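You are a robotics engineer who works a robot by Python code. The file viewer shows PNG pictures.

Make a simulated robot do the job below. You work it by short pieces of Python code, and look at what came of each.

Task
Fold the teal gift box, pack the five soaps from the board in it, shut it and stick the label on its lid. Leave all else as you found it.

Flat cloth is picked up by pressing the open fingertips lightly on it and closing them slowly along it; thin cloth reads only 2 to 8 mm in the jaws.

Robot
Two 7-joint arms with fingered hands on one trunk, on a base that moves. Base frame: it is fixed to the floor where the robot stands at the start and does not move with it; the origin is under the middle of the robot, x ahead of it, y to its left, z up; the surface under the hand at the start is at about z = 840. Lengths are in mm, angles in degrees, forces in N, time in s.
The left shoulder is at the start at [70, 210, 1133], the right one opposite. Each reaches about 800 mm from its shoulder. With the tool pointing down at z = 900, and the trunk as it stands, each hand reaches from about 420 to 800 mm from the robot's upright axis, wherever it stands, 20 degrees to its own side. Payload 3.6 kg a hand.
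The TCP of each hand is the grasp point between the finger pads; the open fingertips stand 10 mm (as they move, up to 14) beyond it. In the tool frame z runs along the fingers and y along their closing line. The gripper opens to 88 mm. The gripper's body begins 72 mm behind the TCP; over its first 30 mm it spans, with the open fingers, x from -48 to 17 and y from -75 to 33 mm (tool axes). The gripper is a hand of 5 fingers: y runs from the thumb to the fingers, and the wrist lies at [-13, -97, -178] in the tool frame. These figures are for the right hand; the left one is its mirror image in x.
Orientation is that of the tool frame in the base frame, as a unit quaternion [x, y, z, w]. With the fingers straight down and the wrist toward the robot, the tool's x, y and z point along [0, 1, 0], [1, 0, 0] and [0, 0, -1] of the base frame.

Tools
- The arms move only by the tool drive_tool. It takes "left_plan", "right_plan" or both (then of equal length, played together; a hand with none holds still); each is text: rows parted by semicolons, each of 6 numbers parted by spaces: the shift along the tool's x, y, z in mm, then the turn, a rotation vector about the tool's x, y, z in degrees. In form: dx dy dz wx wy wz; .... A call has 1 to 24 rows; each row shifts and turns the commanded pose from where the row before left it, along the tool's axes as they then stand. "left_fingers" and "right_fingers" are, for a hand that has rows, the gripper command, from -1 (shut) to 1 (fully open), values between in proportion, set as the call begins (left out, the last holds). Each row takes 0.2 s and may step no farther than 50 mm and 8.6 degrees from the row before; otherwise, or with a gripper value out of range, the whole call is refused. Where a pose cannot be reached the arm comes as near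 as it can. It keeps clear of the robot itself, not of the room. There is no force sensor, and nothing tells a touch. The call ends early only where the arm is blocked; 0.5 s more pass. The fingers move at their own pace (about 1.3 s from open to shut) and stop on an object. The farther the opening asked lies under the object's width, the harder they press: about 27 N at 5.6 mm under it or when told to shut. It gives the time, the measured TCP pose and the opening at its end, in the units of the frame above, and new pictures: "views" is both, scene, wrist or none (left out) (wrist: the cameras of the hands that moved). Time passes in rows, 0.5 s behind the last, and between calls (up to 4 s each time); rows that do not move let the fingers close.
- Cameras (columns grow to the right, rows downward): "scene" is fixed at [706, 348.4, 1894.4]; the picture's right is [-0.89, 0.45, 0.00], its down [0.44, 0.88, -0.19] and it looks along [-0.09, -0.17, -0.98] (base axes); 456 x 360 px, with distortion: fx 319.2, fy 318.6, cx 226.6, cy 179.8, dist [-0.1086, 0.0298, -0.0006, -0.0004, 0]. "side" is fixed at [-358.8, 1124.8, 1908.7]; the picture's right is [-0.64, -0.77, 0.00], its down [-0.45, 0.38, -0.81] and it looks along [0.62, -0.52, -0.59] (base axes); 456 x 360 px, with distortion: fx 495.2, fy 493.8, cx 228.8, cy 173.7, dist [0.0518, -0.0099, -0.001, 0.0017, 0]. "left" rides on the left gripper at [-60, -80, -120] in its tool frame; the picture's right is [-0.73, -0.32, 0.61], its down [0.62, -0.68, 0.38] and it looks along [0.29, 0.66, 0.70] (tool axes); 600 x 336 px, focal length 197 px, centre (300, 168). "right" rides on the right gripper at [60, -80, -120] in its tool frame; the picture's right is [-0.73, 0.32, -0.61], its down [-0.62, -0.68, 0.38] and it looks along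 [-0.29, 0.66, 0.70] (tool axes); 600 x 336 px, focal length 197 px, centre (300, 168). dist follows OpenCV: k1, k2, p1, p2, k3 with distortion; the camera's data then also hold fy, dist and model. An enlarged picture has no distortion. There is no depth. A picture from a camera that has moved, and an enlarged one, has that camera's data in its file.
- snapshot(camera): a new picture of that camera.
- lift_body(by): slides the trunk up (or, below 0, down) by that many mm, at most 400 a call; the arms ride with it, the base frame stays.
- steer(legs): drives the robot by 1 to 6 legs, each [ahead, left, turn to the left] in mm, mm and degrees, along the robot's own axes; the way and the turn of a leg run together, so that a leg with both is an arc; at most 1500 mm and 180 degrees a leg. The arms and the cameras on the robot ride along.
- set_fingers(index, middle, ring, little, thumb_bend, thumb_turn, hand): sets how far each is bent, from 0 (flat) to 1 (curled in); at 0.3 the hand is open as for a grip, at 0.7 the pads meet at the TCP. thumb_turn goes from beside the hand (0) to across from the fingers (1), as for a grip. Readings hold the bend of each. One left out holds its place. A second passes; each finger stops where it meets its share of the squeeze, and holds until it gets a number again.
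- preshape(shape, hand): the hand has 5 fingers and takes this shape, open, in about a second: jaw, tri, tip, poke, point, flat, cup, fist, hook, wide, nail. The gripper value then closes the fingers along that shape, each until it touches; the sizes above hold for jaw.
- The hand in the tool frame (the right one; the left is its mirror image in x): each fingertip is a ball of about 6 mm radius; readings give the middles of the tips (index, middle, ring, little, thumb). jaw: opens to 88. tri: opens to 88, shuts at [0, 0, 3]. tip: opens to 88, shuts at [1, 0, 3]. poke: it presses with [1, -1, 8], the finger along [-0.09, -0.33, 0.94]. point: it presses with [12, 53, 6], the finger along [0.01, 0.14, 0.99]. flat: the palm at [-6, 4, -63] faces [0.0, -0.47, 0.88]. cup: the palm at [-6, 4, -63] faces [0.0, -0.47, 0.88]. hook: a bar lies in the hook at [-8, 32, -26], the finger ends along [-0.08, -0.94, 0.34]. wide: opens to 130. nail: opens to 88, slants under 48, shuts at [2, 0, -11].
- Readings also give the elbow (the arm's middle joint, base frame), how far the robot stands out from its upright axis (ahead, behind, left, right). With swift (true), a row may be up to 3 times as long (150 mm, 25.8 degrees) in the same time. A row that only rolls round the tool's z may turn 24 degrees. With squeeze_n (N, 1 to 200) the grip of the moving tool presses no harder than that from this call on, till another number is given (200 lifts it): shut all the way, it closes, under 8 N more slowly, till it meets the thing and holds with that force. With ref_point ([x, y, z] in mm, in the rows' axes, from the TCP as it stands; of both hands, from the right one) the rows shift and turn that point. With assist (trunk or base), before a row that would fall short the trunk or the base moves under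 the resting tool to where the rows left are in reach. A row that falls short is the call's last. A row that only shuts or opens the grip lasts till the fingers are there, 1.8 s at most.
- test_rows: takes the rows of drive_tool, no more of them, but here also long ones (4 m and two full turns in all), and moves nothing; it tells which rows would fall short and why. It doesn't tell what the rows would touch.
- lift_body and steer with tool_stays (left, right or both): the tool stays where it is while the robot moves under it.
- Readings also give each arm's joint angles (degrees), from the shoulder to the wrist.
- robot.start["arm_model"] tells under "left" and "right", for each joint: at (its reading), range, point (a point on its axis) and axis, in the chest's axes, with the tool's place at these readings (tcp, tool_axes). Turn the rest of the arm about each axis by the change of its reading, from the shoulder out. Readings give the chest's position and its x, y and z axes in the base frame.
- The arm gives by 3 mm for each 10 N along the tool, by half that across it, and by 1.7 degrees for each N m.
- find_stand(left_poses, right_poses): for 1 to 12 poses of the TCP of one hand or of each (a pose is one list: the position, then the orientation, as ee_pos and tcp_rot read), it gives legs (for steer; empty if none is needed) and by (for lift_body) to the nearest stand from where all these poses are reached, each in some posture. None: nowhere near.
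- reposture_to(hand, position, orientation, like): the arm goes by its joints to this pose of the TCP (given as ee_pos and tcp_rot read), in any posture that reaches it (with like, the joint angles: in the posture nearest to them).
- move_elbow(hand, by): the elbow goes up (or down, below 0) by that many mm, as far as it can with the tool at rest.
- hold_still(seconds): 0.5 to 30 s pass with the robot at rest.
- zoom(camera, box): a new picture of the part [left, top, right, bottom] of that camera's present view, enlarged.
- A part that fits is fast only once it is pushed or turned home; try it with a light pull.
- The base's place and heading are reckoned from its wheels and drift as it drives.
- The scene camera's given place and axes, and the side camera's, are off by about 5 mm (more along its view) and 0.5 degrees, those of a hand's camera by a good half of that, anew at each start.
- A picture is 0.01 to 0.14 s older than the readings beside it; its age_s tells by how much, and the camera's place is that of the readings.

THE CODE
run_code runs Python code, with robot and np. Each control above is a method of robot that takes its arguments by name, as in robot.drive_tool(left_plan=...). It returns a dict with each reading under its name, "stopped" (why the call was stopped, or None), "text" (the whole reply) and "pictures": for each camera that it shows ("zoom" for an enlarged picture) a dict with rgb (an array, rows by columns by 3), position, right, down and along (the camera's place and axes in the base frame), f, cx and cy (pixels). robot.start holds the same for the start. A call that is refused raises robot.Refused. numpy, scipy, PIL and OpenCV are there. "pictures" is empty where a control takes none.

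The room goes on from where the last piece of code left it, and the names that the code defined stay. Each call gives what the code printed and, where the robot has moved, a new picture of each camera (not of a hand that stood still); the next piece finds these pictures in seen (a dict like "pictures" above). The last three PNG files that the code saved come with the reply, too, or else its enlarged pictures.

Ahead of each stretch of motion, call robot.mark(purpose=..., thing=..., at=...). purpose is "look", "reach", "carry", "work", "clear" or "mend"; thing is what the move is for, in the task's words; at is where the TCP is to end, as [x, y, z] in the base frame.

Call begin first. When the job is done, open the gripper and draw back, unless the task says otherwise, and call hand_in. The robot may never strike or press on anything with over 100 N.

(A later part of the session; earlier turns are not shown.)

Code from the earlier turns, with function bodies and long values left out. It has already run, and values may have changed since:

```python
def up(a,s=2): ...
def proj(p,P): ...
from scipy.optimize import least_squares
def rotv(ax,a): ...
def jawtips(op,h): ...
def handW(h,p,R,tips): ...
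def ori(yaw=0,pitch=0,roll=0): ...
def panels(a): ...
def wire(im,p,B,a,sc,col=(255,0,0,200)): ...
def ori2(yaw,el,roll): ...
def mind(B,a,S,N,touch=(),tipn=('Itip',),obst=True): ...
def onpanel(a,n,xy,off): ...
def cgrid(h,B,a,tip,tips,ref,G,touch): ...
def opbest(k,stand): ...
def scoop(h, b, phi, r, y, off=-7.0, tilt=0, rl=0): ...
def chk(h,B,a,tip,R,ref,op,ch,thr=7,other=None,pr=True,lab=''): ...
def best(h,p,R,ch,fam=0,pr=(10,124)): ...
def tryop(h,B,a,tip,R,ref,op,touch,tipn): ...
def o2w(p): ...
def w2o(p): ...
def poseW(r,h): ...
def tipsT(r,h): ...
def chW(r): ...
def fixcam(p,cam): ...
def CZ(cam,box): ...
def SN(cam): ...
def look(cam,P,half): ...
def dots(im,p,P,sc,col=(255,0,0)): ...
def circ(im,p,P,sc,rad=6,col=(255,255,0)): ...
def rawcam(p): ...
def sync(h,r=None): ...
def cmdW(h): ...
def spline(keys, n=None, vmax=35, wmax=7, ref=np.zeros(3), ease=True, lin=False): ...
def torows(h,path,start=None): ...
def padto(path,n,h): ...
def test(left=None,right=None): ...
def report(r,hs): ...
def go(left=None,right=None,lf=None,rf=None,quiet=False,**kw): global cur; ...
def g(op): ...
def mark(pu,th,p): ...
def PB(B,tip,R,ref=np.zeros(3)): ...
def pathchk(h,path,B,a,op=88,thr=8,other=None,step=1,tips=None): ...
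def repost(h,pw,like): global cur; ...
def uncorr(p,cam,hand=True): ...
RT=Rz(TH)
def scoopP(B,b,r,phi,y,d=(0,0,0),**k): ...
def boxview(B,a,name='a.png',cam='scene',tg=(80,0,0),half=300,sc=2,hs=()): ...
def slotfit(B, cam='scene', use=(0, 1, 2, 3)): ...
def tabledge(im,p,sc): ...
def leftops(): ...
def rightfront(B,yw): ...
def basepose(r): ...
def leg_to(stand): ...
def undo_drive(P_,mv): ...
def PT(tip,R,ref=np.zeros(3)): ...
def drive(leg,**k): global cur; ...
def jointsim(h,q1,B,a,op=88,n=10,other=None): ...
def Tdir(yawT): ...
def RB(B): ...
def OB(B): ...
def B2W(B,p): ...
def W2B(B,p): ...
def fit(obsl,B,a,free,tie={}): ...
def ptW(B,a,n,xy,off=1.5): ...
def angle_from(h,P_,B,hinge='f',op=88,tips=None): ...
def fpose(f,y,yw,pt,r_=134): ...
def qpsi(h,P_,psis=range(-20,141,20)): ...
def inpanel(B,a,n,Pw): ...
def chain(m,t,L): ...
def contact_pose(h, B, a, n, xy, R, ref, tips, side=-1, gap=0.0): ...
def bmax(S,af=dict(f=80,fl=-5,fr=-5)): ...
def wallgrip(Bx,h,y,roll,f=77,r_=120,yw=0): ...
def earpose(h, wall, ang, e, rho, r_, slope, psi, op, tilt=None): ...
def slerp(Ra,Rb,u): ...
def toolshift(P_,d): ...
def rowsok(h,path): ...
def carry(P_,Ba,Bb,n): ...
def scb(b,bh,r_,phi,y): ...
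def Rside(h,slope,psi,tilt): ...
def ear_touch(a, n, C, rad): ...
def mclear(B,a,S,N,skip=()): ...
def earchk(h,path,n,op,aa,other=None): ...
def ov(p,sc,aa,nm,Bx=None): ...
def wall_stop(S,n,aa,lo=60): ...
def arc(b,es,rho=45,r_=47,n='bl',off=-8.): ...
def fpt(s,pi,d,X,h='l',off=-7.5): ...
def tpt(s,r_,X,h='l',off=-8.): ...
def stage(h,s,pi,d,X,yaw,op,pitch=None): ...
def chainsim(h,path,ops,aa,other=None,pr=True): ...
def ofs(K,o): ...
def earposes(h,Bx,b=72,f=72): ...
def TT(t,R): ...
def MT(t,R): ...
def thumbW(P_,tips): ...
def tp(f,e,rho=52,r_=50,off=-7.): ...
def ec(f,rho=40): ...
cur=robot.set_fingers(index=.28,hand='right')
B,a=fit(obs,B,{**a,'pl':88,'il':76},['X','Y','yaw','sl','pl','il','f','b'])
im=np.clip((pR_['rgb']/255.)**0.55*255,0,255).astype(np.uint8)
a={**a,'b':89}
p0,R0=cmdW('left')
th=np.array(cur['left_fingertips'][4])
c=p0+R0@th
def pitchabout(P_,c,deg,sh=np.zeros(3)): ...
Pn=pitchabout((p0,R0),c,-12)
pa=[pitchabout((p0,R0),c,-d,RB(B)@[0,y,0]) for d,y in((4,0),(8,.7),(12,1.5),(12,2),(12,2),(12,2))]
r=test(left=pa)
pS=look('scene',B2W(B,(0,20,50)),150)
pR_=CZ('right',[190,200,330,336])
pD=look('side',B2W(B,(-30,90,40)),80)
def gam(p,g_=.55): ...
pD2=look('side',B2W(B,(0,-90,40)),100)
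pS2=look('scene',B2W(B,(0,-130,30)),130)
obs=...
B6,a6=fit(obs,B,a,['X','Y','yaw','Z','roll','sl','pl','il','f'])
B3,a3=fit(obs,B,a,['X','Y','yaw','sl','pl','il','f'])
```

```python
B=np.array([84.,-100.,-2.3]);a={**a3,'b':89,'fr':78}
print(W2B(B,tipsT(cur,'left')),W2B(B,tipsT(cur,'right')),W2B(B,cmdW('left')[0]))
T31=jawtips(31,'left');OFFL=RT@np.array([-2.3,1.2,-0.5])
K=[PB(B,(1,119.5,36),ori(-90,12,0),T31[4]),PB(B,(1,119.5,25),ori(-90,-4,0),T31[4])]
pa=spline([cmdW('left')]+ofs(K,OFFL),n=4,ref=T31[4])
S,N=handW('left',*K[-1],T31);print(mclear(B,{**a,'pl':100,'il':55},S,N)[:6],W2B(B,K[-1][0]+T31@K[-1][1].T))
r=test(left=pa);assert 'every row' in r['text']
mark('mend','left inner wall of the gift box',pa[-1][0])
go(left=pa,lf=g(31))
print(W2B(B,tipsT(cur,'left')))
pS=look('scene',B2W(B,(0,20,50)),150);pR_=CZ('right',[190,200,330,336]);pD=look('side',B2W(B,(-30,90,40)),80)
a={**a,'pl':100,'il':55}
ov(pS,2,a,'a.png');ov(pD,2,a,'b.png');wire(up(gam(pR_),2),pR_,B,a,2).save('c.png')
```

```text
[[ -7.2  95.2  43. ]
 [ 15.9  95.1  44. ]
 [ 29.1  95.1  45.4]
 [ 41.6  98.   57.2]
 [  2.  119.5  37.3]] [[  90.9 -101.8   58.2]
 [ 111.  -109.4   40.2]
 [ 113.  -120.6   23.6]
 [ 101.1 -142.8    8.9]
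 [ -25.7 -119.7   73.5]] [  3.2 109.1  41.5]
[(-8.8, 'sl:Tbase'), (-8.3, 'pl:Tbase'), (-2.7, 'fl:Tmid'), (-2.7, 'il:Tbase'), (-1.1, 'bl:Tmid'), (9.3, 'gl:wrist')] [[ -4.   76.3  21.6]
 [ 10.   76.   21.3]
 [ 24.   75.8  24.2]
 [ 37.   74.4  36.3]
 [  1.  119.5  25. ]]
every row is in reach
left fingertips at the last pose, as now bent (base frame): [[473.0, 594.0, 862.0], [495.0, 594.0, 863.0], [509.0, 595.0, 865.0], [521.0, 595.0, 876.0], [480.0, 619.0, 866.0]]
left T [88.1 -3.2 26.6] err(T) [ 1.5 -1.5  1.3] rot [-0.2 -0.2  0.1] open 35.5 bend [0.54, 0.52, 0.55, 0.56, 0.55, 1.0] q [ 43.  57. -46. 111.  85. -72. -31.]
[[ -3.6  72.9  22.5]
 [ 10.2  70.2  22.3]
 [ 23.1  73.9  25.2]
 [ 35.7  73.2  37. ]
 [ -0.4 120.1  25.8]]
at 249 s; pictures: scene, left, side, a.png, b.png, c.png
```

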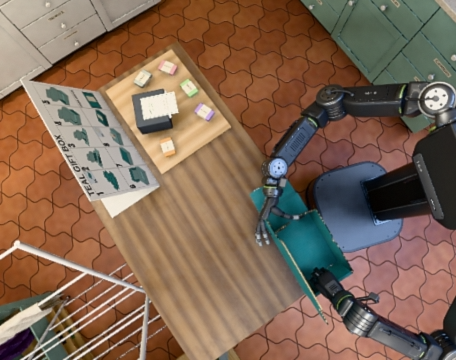

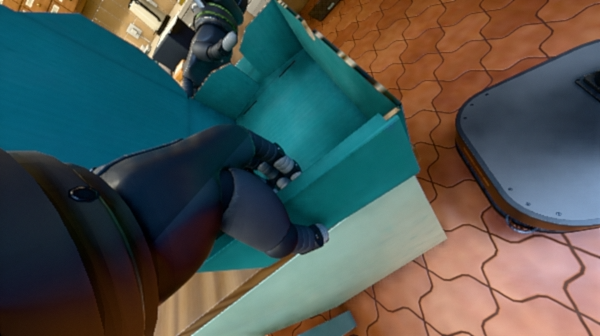

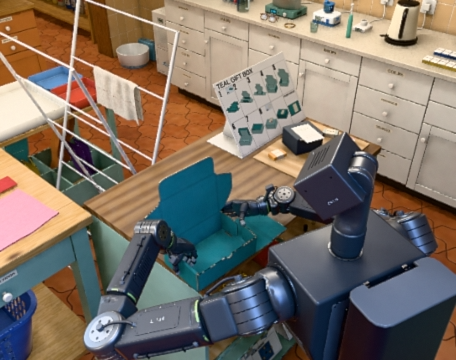

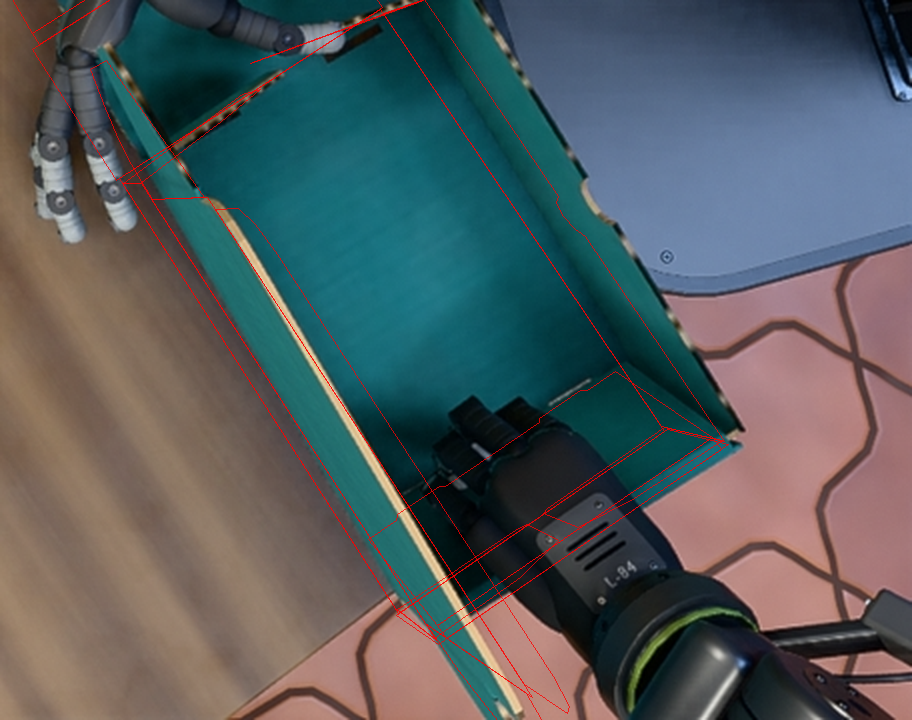

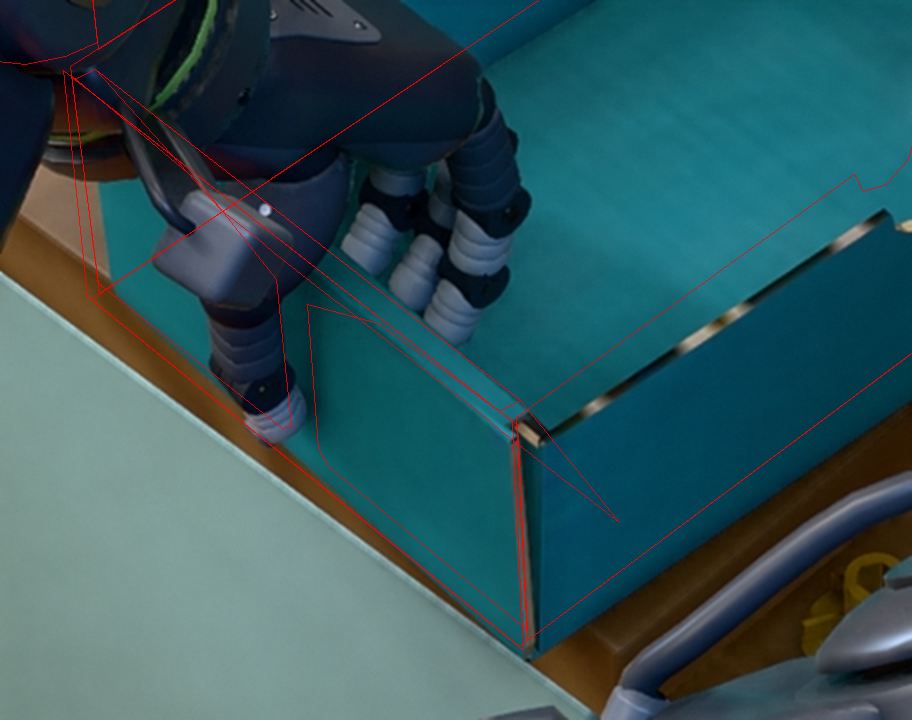

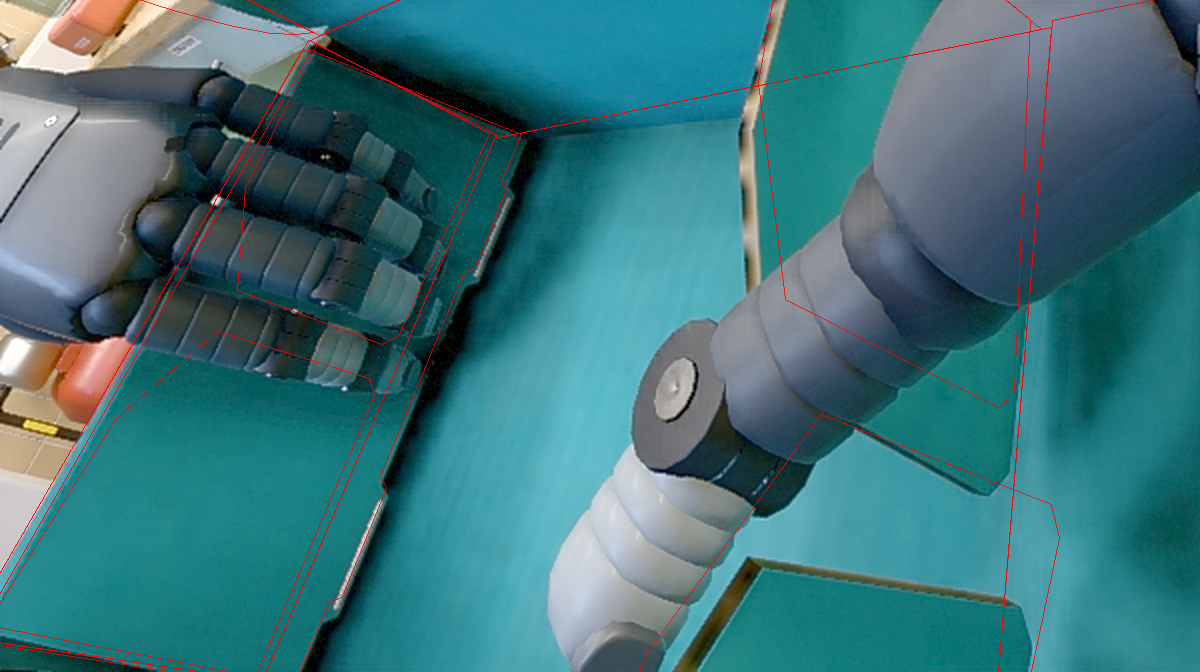

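```python
pS=look('scene',B2W(B,(0,-20,40)),190);pD=look('side',B2W(B,(0,0,40)),150);pR_=SN('right')
ov(pS,2,a,'a.png');ov(pD,2,a,'b.png');wire(up(gam(pR_,.7),2),pR_,B,a,2).save('c.png')
```

```text
at 249 s; pictures: a.png, b.png, c.png
```

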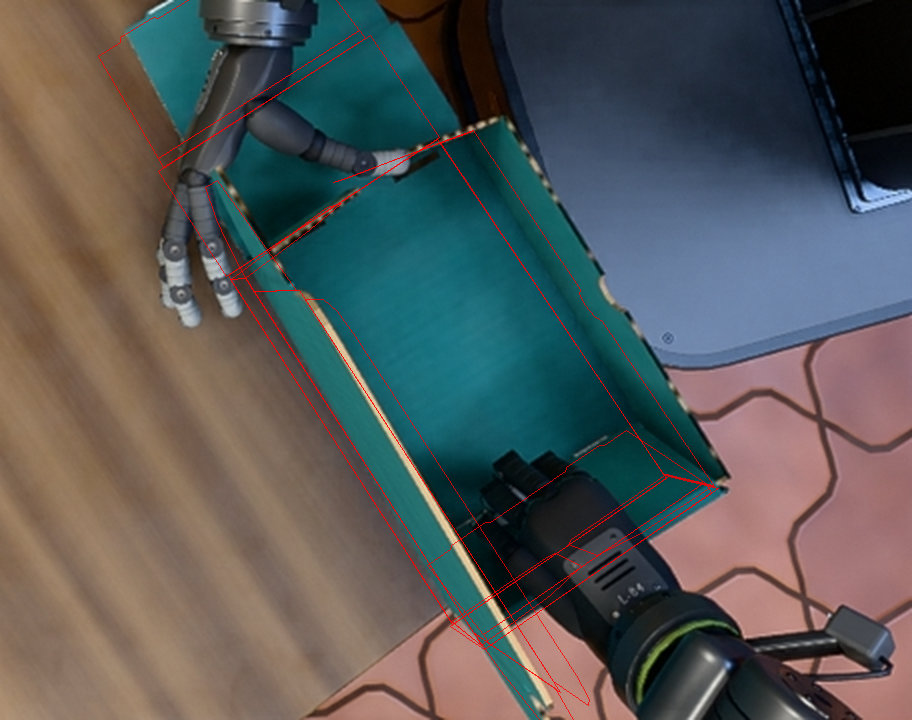

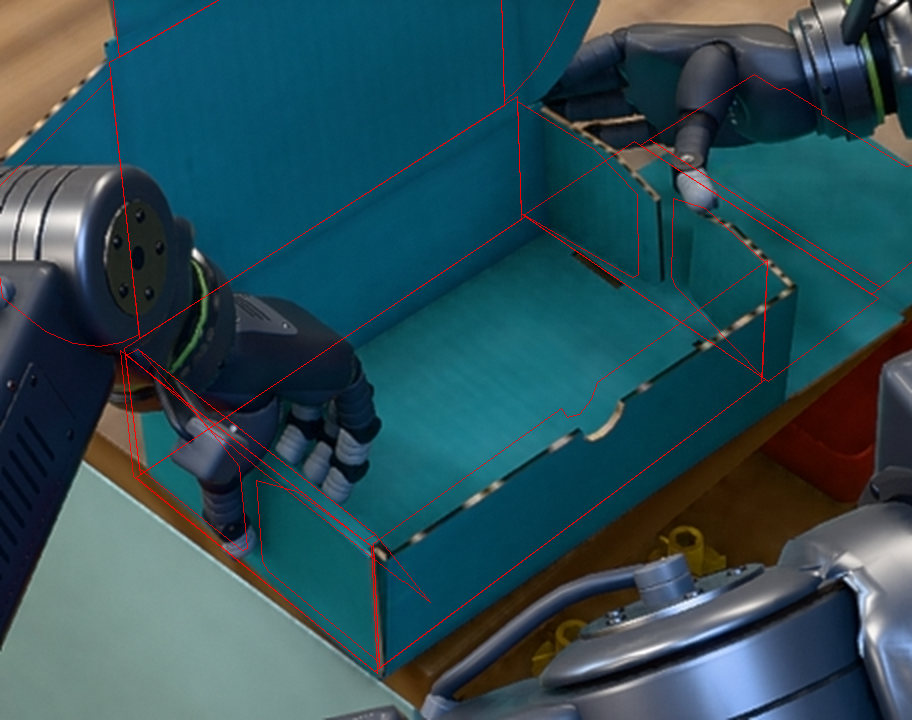

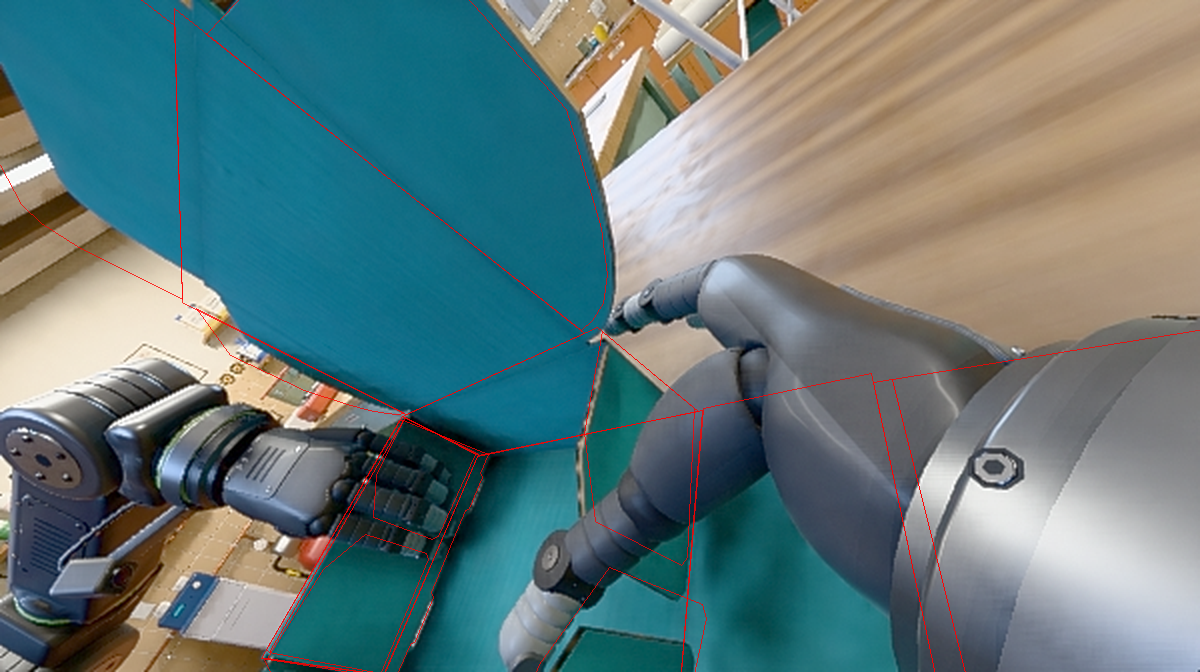

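```python
import inspect
B=np.array([76,-100,-6.]);a.update(f=83,b=87)
pS=boxview(B,a,'a.png','scene',tg=(40,0,20),half=260,sc=2,hs=('left','right'))
pD=boxview(B,a,'b.png','side',tg=(0,30,30),half=220,sc=2,hs=('left','right'))
pR_=SN('right'); im=up(pR_['rgb'],2); im.save('c.png')
print(pS['rgb'].shape,pD['rgb'].shape)
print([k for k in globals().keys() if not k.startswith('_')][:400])
```

```text
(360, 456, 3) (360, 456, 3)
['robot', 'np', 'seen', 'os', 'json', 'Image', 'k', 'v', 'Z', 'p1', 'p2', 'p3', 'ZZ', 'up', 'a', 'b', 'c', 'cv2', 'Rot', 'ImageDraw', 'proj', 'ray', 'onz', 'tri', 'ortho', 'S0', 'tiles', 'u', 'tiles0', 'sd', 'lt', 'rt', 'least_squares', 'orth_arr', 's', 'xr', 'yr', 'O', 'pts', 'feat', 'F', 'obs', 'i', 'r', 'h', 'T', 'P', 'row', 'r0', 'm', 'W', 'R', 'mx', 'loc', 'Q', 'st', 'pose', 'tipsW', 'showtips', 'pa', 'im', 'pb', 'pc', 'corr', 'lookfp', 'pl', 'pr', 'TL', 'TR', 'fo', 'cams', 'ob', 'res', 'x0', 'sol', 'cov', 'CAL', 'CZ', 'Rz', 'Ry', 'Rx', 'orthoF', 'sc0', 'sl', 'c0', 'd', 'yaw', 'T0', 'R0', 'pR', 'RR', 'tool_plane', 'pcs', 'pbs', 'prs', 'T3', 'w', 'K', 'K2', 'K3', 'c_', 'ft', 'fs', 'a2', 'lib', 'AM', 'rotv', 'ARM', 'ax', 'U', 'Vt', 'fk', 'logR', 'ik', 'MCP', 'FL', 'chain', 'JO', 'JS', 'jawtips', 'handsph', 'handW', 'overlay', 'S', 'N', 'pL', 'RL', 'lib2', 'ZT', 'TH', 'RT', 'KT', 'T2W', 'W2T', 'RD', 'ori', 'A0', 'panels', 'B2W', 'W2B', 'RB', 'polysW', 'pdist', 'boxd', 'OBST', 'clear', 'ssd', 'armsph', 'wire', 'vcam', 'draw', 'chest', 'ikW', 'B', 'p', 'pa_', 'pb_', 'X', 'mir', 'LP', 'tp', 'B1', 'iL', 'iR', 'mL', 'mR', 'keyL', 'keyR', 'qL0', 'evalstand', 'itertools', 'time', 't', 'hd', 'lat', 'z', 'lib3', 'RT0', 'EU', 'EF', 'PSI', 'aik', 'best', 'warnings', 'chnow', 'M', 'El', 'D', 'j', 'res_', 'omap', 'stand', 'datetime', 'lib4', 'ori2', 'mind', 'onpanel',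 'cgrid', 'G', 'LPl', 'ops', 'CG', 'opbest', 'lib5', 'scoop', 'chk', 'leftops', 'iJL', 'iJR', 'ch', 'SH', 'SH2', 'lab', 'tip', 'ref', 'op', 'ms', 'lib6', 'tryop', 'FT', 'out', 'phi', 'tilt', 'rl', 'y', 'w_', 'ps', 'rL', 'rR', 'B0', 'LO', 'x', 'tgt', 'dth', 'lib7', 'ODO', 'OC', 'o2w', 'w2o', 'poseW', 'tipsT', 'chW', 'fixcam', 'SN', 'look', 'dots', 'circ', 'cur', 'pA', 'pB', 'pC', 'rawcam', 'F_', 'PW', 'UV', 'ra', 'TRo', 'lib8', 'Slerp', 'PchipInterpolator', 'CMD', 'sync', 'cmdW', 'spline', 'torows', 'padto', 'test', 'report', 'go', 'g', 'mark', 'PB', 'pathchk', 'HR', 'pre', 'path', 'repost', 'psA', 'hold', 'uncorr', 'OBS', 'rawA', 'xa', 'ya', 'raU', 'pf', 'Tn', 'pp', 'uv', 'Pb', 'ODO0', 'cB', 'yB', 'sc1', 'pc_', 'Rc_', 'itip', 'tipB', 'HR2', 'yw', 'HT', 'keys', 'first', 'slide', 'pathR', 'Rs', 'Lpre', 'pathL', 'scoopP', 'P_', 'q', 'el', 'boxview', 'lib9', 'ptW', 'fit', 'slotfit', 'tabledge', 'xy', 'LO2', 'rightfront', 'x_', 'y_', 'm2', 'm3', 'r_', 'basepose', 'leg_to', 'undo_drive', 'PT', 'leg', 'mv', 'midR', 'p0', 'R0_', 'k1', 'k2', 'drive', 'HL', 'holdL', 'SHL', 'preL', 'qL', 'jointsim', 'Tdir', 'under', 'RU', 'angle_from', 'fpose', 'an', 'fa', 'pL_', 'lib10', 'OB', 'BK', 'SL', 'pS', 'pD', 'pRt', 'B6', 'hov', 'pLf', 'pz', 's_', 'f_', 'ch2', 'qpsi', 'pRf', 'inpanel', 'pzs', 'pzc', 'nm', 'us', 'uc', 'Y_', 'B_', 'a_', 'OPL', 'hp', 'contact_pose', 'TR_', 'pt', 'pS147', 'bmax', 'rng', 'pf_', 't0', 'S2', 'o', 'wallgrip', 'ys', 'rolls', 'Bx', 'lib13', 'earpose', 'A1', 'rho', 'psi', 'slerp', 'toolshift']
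at 249 s; pictures: a.png, b.png, c.png
```

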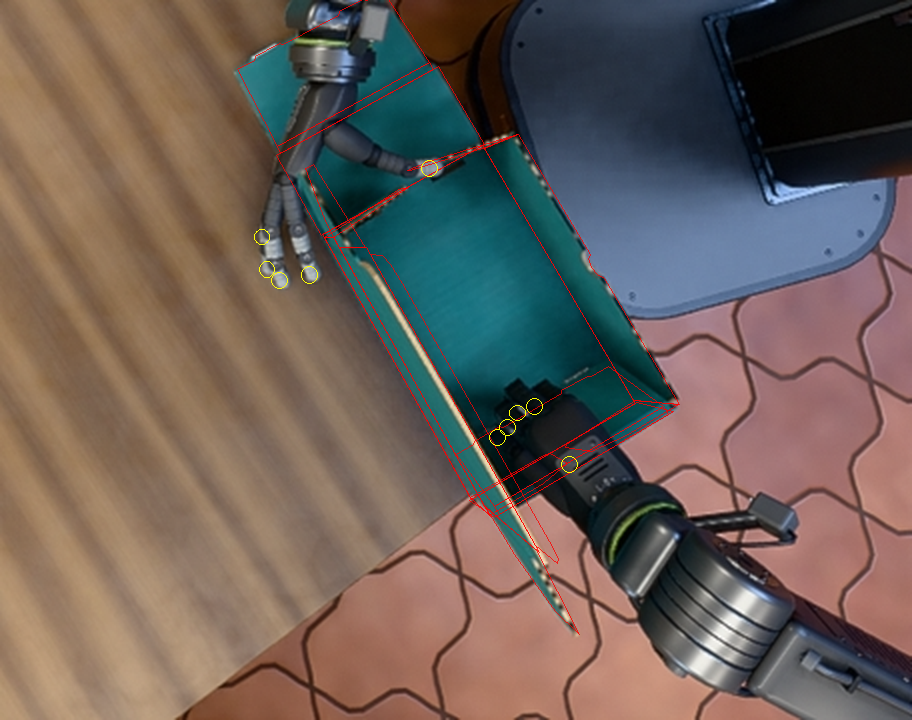

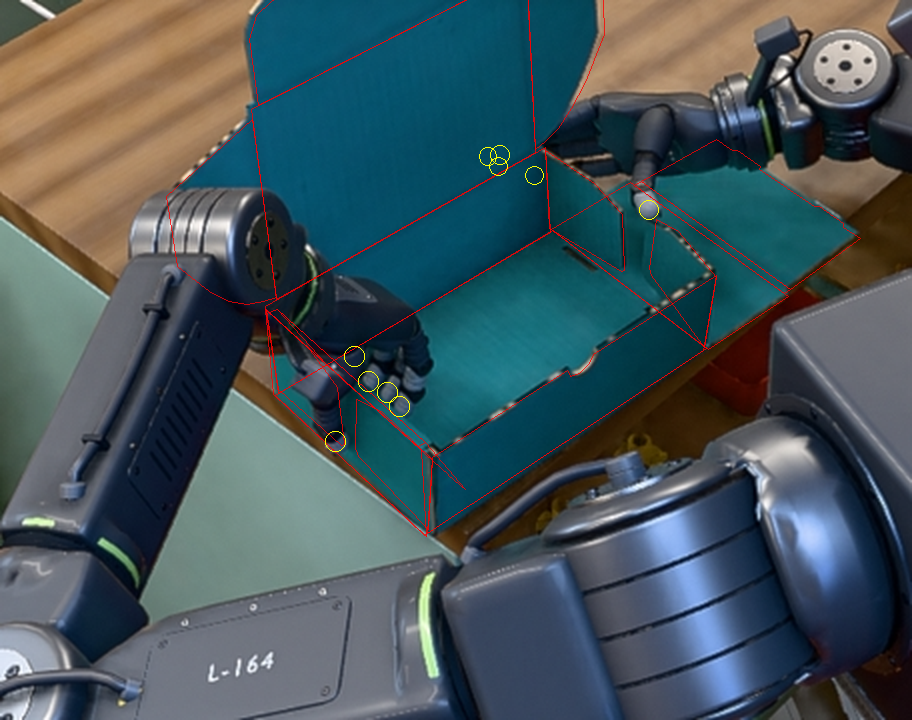

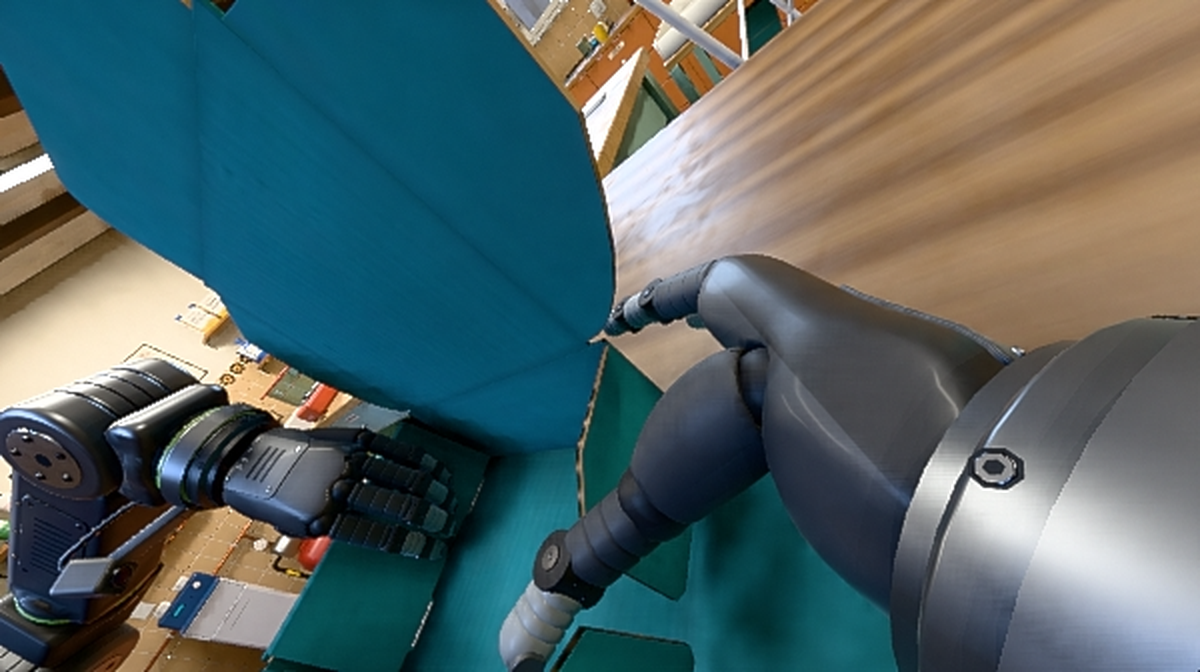

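```python
pS=look('scene',B2W(B,(0,0,30)),190); im=up(gam(pS)['rgb'] if isinstance(gam(pS),dict) else gam(pS),2); im.save('a.png')
pD=look('side',B2W(B,(0,60,30)),130); im=up(pD['rgb'],2); im.save('b.png')
pR_=look('right',B2W(B,(0,95,30)),100); im=up(pR_['rgb'],2); im.save('c.png')
print(pS['rgb'].shape,pD['rgb'].shape,pR_['rgb'].shape)
for h in ('left','right'):
    print(h,np.round(W2B(B,tipsT(cur,h)),1))
```

```text
(360, 456, 3) (360, 456, 3) (336, 600, 3)
left [[ -0.4  73.4  22.5]
 [ 13.6  71.5  22.3]
 [ 26.3  76.1  25.2]
 [ 38.9  76.1  37. ]
 [ -0.2 120.7  25.8]]
right [[ 105.   -95.    58.4]
 [ 125.6 -101.3   40.4]
 [ 128.3 -112.3   23.8]
 [ 118.  -135.2    9.1]
 [ -11.1 -120.8   71.9]]
at 249 s; pictures: a.png, b.png, c.png
```

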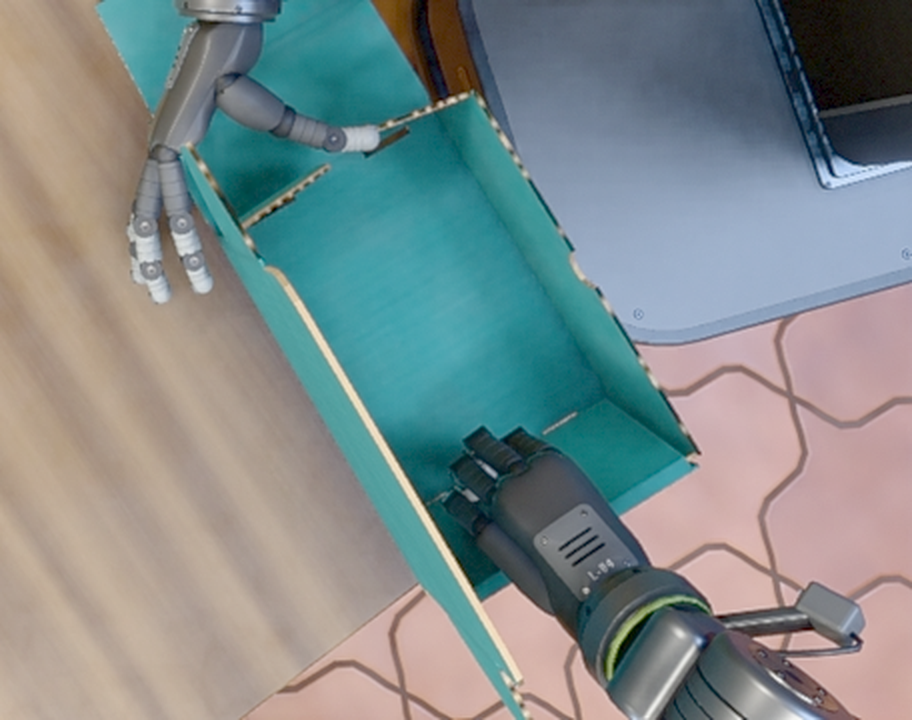

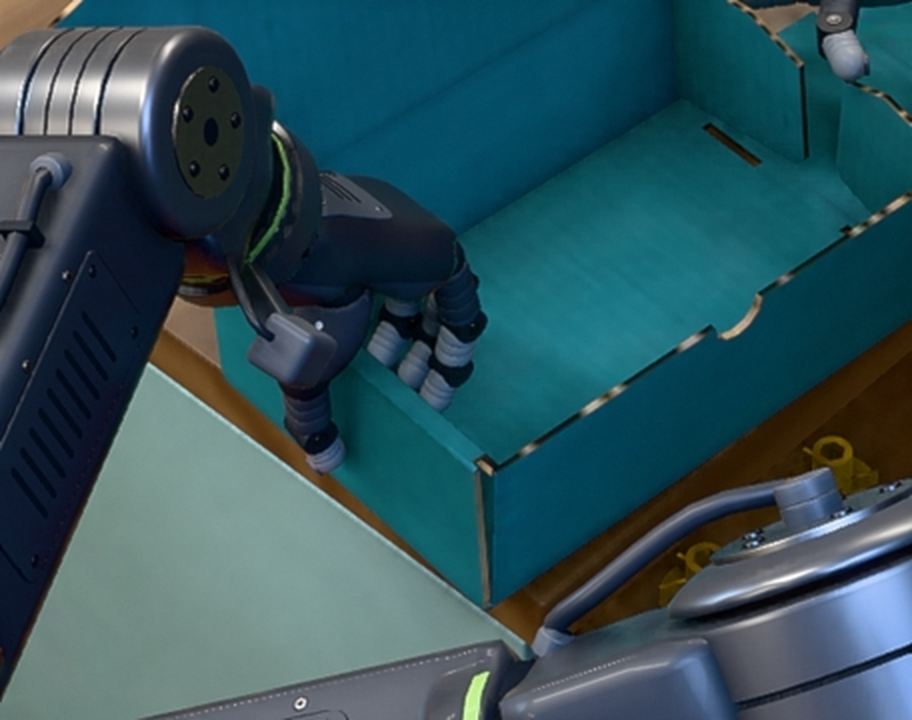

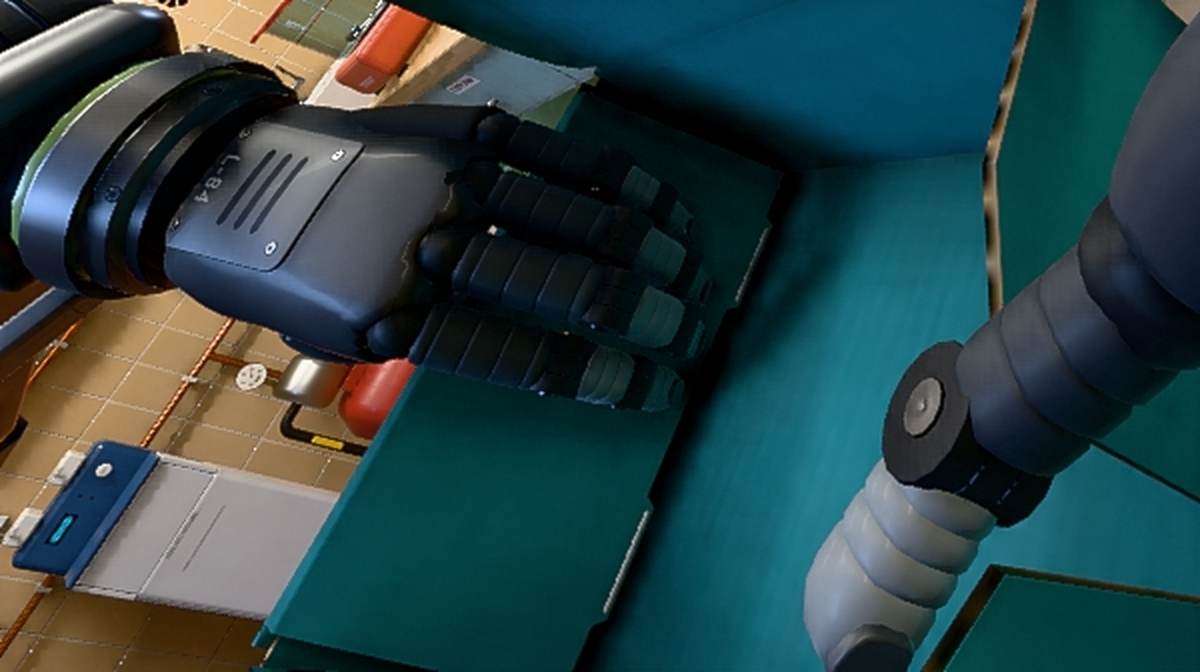

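```python
print(panels(a).keys())
for n,(F,P) in panels(a).items(): print(n,np.round(P,1).tolist())
bn=list(panels(a).keys())[0]
obs=[(pS,2,'f',(-145.5,-111),(474,93)),(pS,2,'f',(-145.5,111),(695,457)),(pS,2,'sl',(-75.5,185.5),(697,461)),
     (pD,2,bn,(39.3,-107,1.5),(732,145)),(pD,2,'sl',(-75.5,113.5),(487,606)),(pD,2,'sl',(-75.5,185.5),(479,462)),(pD,2,'f',(-145.5,111),(494,469)),
     (pS,2,'b',(146,-111),(245,226))]
r=fit(obs,B,a,['f','b','sl']);print(r)
```

```text
dict_keys(['base', 'f', 'b', 'l', 't', 'fl', 'bl', 'gl', 'sl', 'pl', 'il', 'fr', 'br', 'gr', 'sr', 'pr', 'ir'])
base [[-74.0, -113.5], [74.0, -113.5], [74.0, 113.5], [-74.0, 113.5]]
f [[-74.0, -111.0], [-74.0, 111.0], [-145.5, 111.0], [-145.5, 10.0], [-138.0, 7.0], [-135.0, 0.0], [-138.0, -7.0], [-145.5, -10.0], [-145.5, -111.0]]
b [[74.0, -111.0], [146.0, -111.0], [146.0, 111.0], [74.0, 111.0]]
l [[146.0, -103.0], [291.0, -103.0], [291.0, 103.0], [146.0, 103.0]]
t [[291.0, -98.0], [338.0, -98.0], [351.0, -92.0], [356.0, -80.0], [356.0, 80.0], [351.0, 92.0], [338.0, 98.0], [291.0, 98.0]]
fl [[-77.5, 111.0], [-143.3, 111.0], [-140.0, 156.0], [-127.5, 180.5], [-81.0, 180.5], [-77.5, 177.0]]
bl [[77.5, 111.0], [143.3, 111.0], [140.0, 156.0], [127.5, 180.5], [81.0, 180.5], [77.5, 177.0]]
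gl [[148.0, 103.0], [284.0, 103.0], [262.0, 164.5], [210.0, 164.5], [180.0, 147.0], [165.0, 135.0], [155.0, 123.0], [150.0, 112.0]]
sl [[-75.5, 113.5], [75.5, 113.5], [75.5, 185.5], [-75.5, 185.5]]
pl [[-71.5, 185.5], [71.5, 185.5], [71.5, 191.5], [-71.5, 191.5]]
il [[-71.5, 191.5], [71.5, 191.5], [68.5, 261.0], [53.0, 261.0], [51.0, 263.5], [28.0, 263.5], [26.0, 261.0], [-26.0, 261.0], [-28.0, 263.5], [-51.0, 263.5], [-53.0, 261.0], [-68.5, 261.0]]
fr [[-77.5, -111.0], [-143.3, -111.0], [-140.0, -156.0], [-127.5, -180.5], [-81.0, -180.5], [-77.5, -177.0]]
br [[77.5, -111.0], [143.3, -111.0], [140.0, -156.0], [127.5, -180.5], [81.0, -180.5], [77.5, -177.0]]
gr [[148.0, -103.0], [284.0, -103.0], [262.0, -164.5], [210.0, -164.5], [180.0, -147.0], [165.0, -135.0], [155.0, -123.0], [150.0, -112.0]]
sr [[-75.5, -113.5], [75.5, -113.5], [75.5, -185.5], [-75.5, -185.5]]
pr [[-71.5, -185.5], [71.5, -185.5], [71.5, -191.5], [-71.5, -191.5]]
ir [[-71.5, -191.5], [71.5, -191.5], [68.5, -261.0], [53.0, -261.0], [51.0, -263.5], [28.0, -263.5], [26.0, -261.0], [-26.0, -261.0], [-28.0, -263.5], [-51.0, -263.5], [-53.0, -261.0], [-68.5, -261.0]]
fit [  76. -100.   -6.] {'f': 83.6, 'b': 93.0, 'sl': 92.8} res [3.1 3.9 4.1 0.9 3.4 0.8 4.8 0.1]
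(array([  76., -100.,   -6.]), {'f': 83.62487972603934, 'b': 92.9676546563573, 'fl': 90, 'fr': 78, 'bl': 90, 'br': 86.16137899467438, 'sl': 92.81252715291065, 'sr': 0, 'pl': 100, 'pr': 0, 'il': 55, 'ir': 0, 'l': 1, 'gl': 0, 'gr': 0, 't': 0})
at 249 s; pictures: none, as the robot has not moved
```

```python
def fit2(obs,B0,a0,free,freeB=(0,1,2),pr=True):
    B0=np.array(B0,float);nb=len(freeB)
    def unpack(x):
        Bx=B0.copy();Bx[list(freeB)]=x[:nb];aa=dict(a0)
        for k,v in zip(free,x[nb:]):aa[k]=v
        return Bx,aa
    def res(x):
        Bx,aa=unpack(x);o=[]
        for p,sc,n,xy,px in obs:
            off=xy[2] if len(xy)>2 else 0
            Pw=B2W(Bx,onpanel(aa,n,xy[:2],off))
            uv=(np.array(proj(p,Pw)).ravel()+0.5)*sc-0.5
            dist=np.linalg.norm(Pw-p['position'])
            o+=list((uv-np.array(px))/sc/p['f']*dist)
        return np.array(o)
    x0=np.r_[B0[list(freeB)],[a0[k] for k in free]]
    s=least_squares(res,x0,loss='soft_l1',f_scale=1.5);Bx,aa=unpack(s.x)
    if pr:print('B',np.round(Bx,1),{k:round(aa[k],1) for k in free},'res mm',np.round(np.hypot(*res(s.x).reshape(-1,2).T),1))
    return Bx,aa
obs+=[(pS,2,'il',(-28,263.5),(545,433)),(pS,2,'il',(-51,263.5),(576,413))]
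Bn,an=fit2(obs,B,a,['f','b','sl','il'])
print(np.round(onpanel(an,'il',(-40,263.5),0),1))
ov(pS,2,an,'a.png',Bn);ov(pD,2,an,'b.png',Bn);ov(pR_,2,an,'c.png',Bn)
```

```text
B [  74.9 -102.1   -4.9] {'f': np.float64(86.5), 'b': np.float64(95.1), 'sl': np.float64(90.8), 'il': np.float64(53.1)} res mm [1.4 1.7 1.3 0.7 2.2 1.8 1.  0.5 1.9 0. ]
[-40.   75.    7.7]
at 249 s; pictures: a.png, b.png, c.png
```

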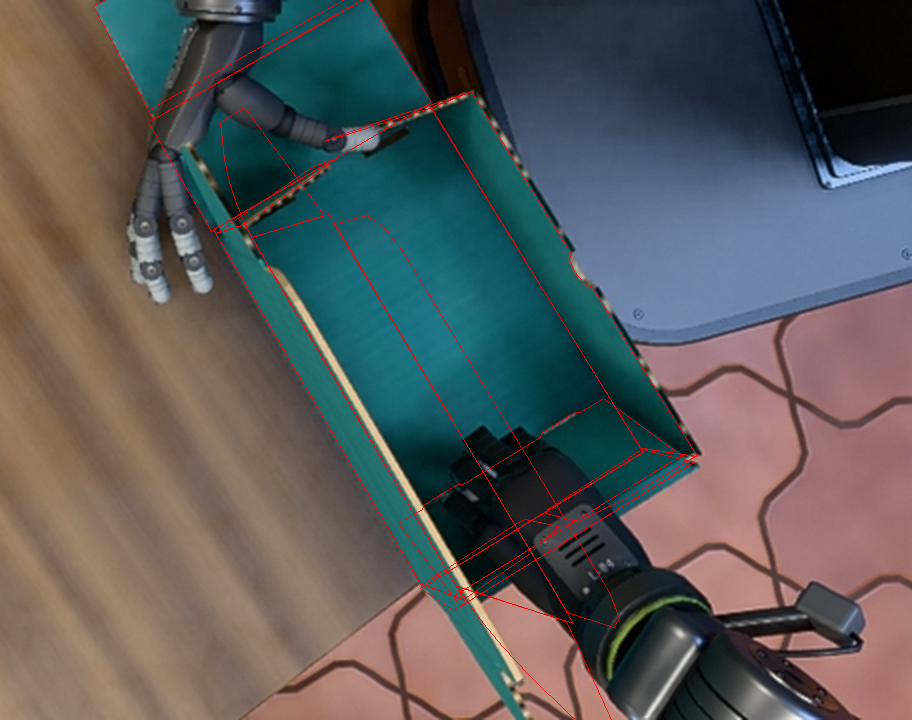

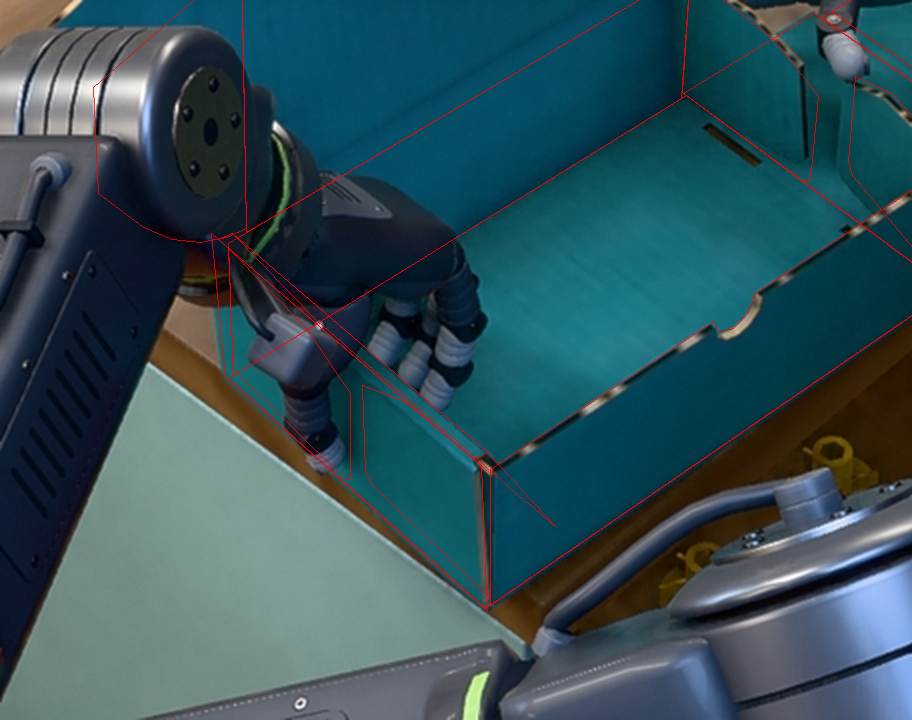

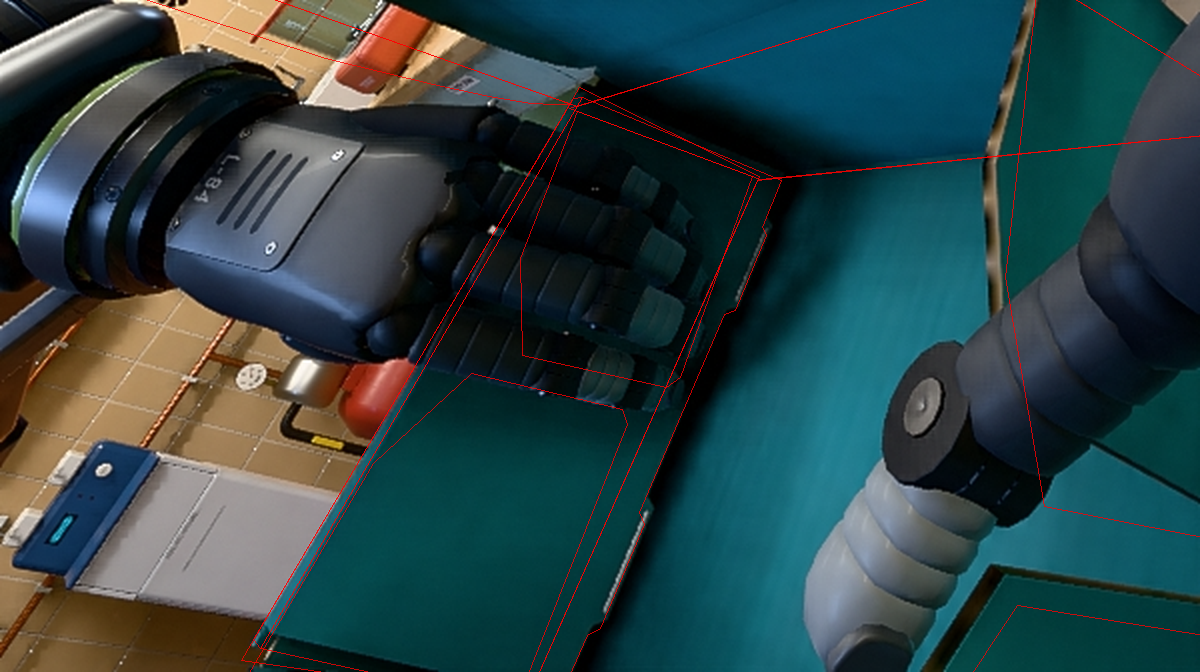

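```python
B=Bn;a.update(f=86,b=87,sl=90.8,il=53)
P0=cmdW('left');print(np.round(W2B(B,P0[0]),1),np.round(W2B(B,poseW(cur,'left')[0]),1),np.round(RB(B).T@P0[1],2))
P1=(P0[0]+RB(B)@np.array([0,10,0.]),P0[1])
pathL=spline([P0,P1],n=2)
print(len(pathL))
pathL=list(pathL)+[P1]*3
print(test(left=pathL))
mark('work','left inner wall of the gift box',P1[0])
r=go(left=pathL,lf=-1)
print(np.round(W2B(B,tipsT(cur,'left')),1))
pS=look('scene',B2W(B,(0,0,30)),190); ov(pS,2,a,'a.png')
pD=look('side',B2W(B,(0,60,30)),130); up(pD['rgb'],2).save('b.png')
pR_=look('right',B2W(B,(0,95,30)),100); up(pR_['rgb'],2).save('c.png')
```

```text
[  3.  101.   25.2] [ 4.6 99.7 26.6] [[ 1.   0.1 -0. ]
 [ 0.1 -1.   0.1]
 [-0.  -0.1 -1. ]]
2
every row is in reach
left fingertips at the last pose, as now bent (base frame): [[482.0, 594.0, 861.0], [496.0, 593.0, 861.0], [509.0, 597.0, 864.0], [522.0, 598.0, 875.0], [481.0, 641.0, 866.0]]
{'stopped': None, 'text': 'every row is in reach\nleft fingertips at the last pose, as now bent (base frame): [[482.0, 594.0, 861.0], [496.0, 593.0, 861.0], [509.0, 597.0, 864.0], [522.0, 598.0, 875.0], [481.0, 641.0, 866.0]]', 'every row is in reach': '', 'left fingertips at the last pose, as now bent (base frame)': [[482.0, 594.0, 861.0], [496.0, 593.0, 861.0], [509.0, 597.0, 864.0], [522.0, 598.0, 875.0], [481.0, 641.0, 866.0]], 'pictures': {}}
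left T [89.4  6.9 25.6] err(T) [ 1.9 -1.4  0.3] rot [-0.3 -0.1  0.1] open 16.3 bend [0.66, 0.65, 0.64, 0.65, 0.66, 1.0] q [ 45.  60. -49. 111.  88. -69. -32.]
[[  4.2  97.8  22.1]
 [ 15.8  97.4  23.7]
 [ 28.8  96.6  25.4]
 [ 41.8  96.6  35.8]
 [  5.8 113.8  26.7]]
at 250 s; pictures: scene, left, side, a.png, b.png, c.png
```

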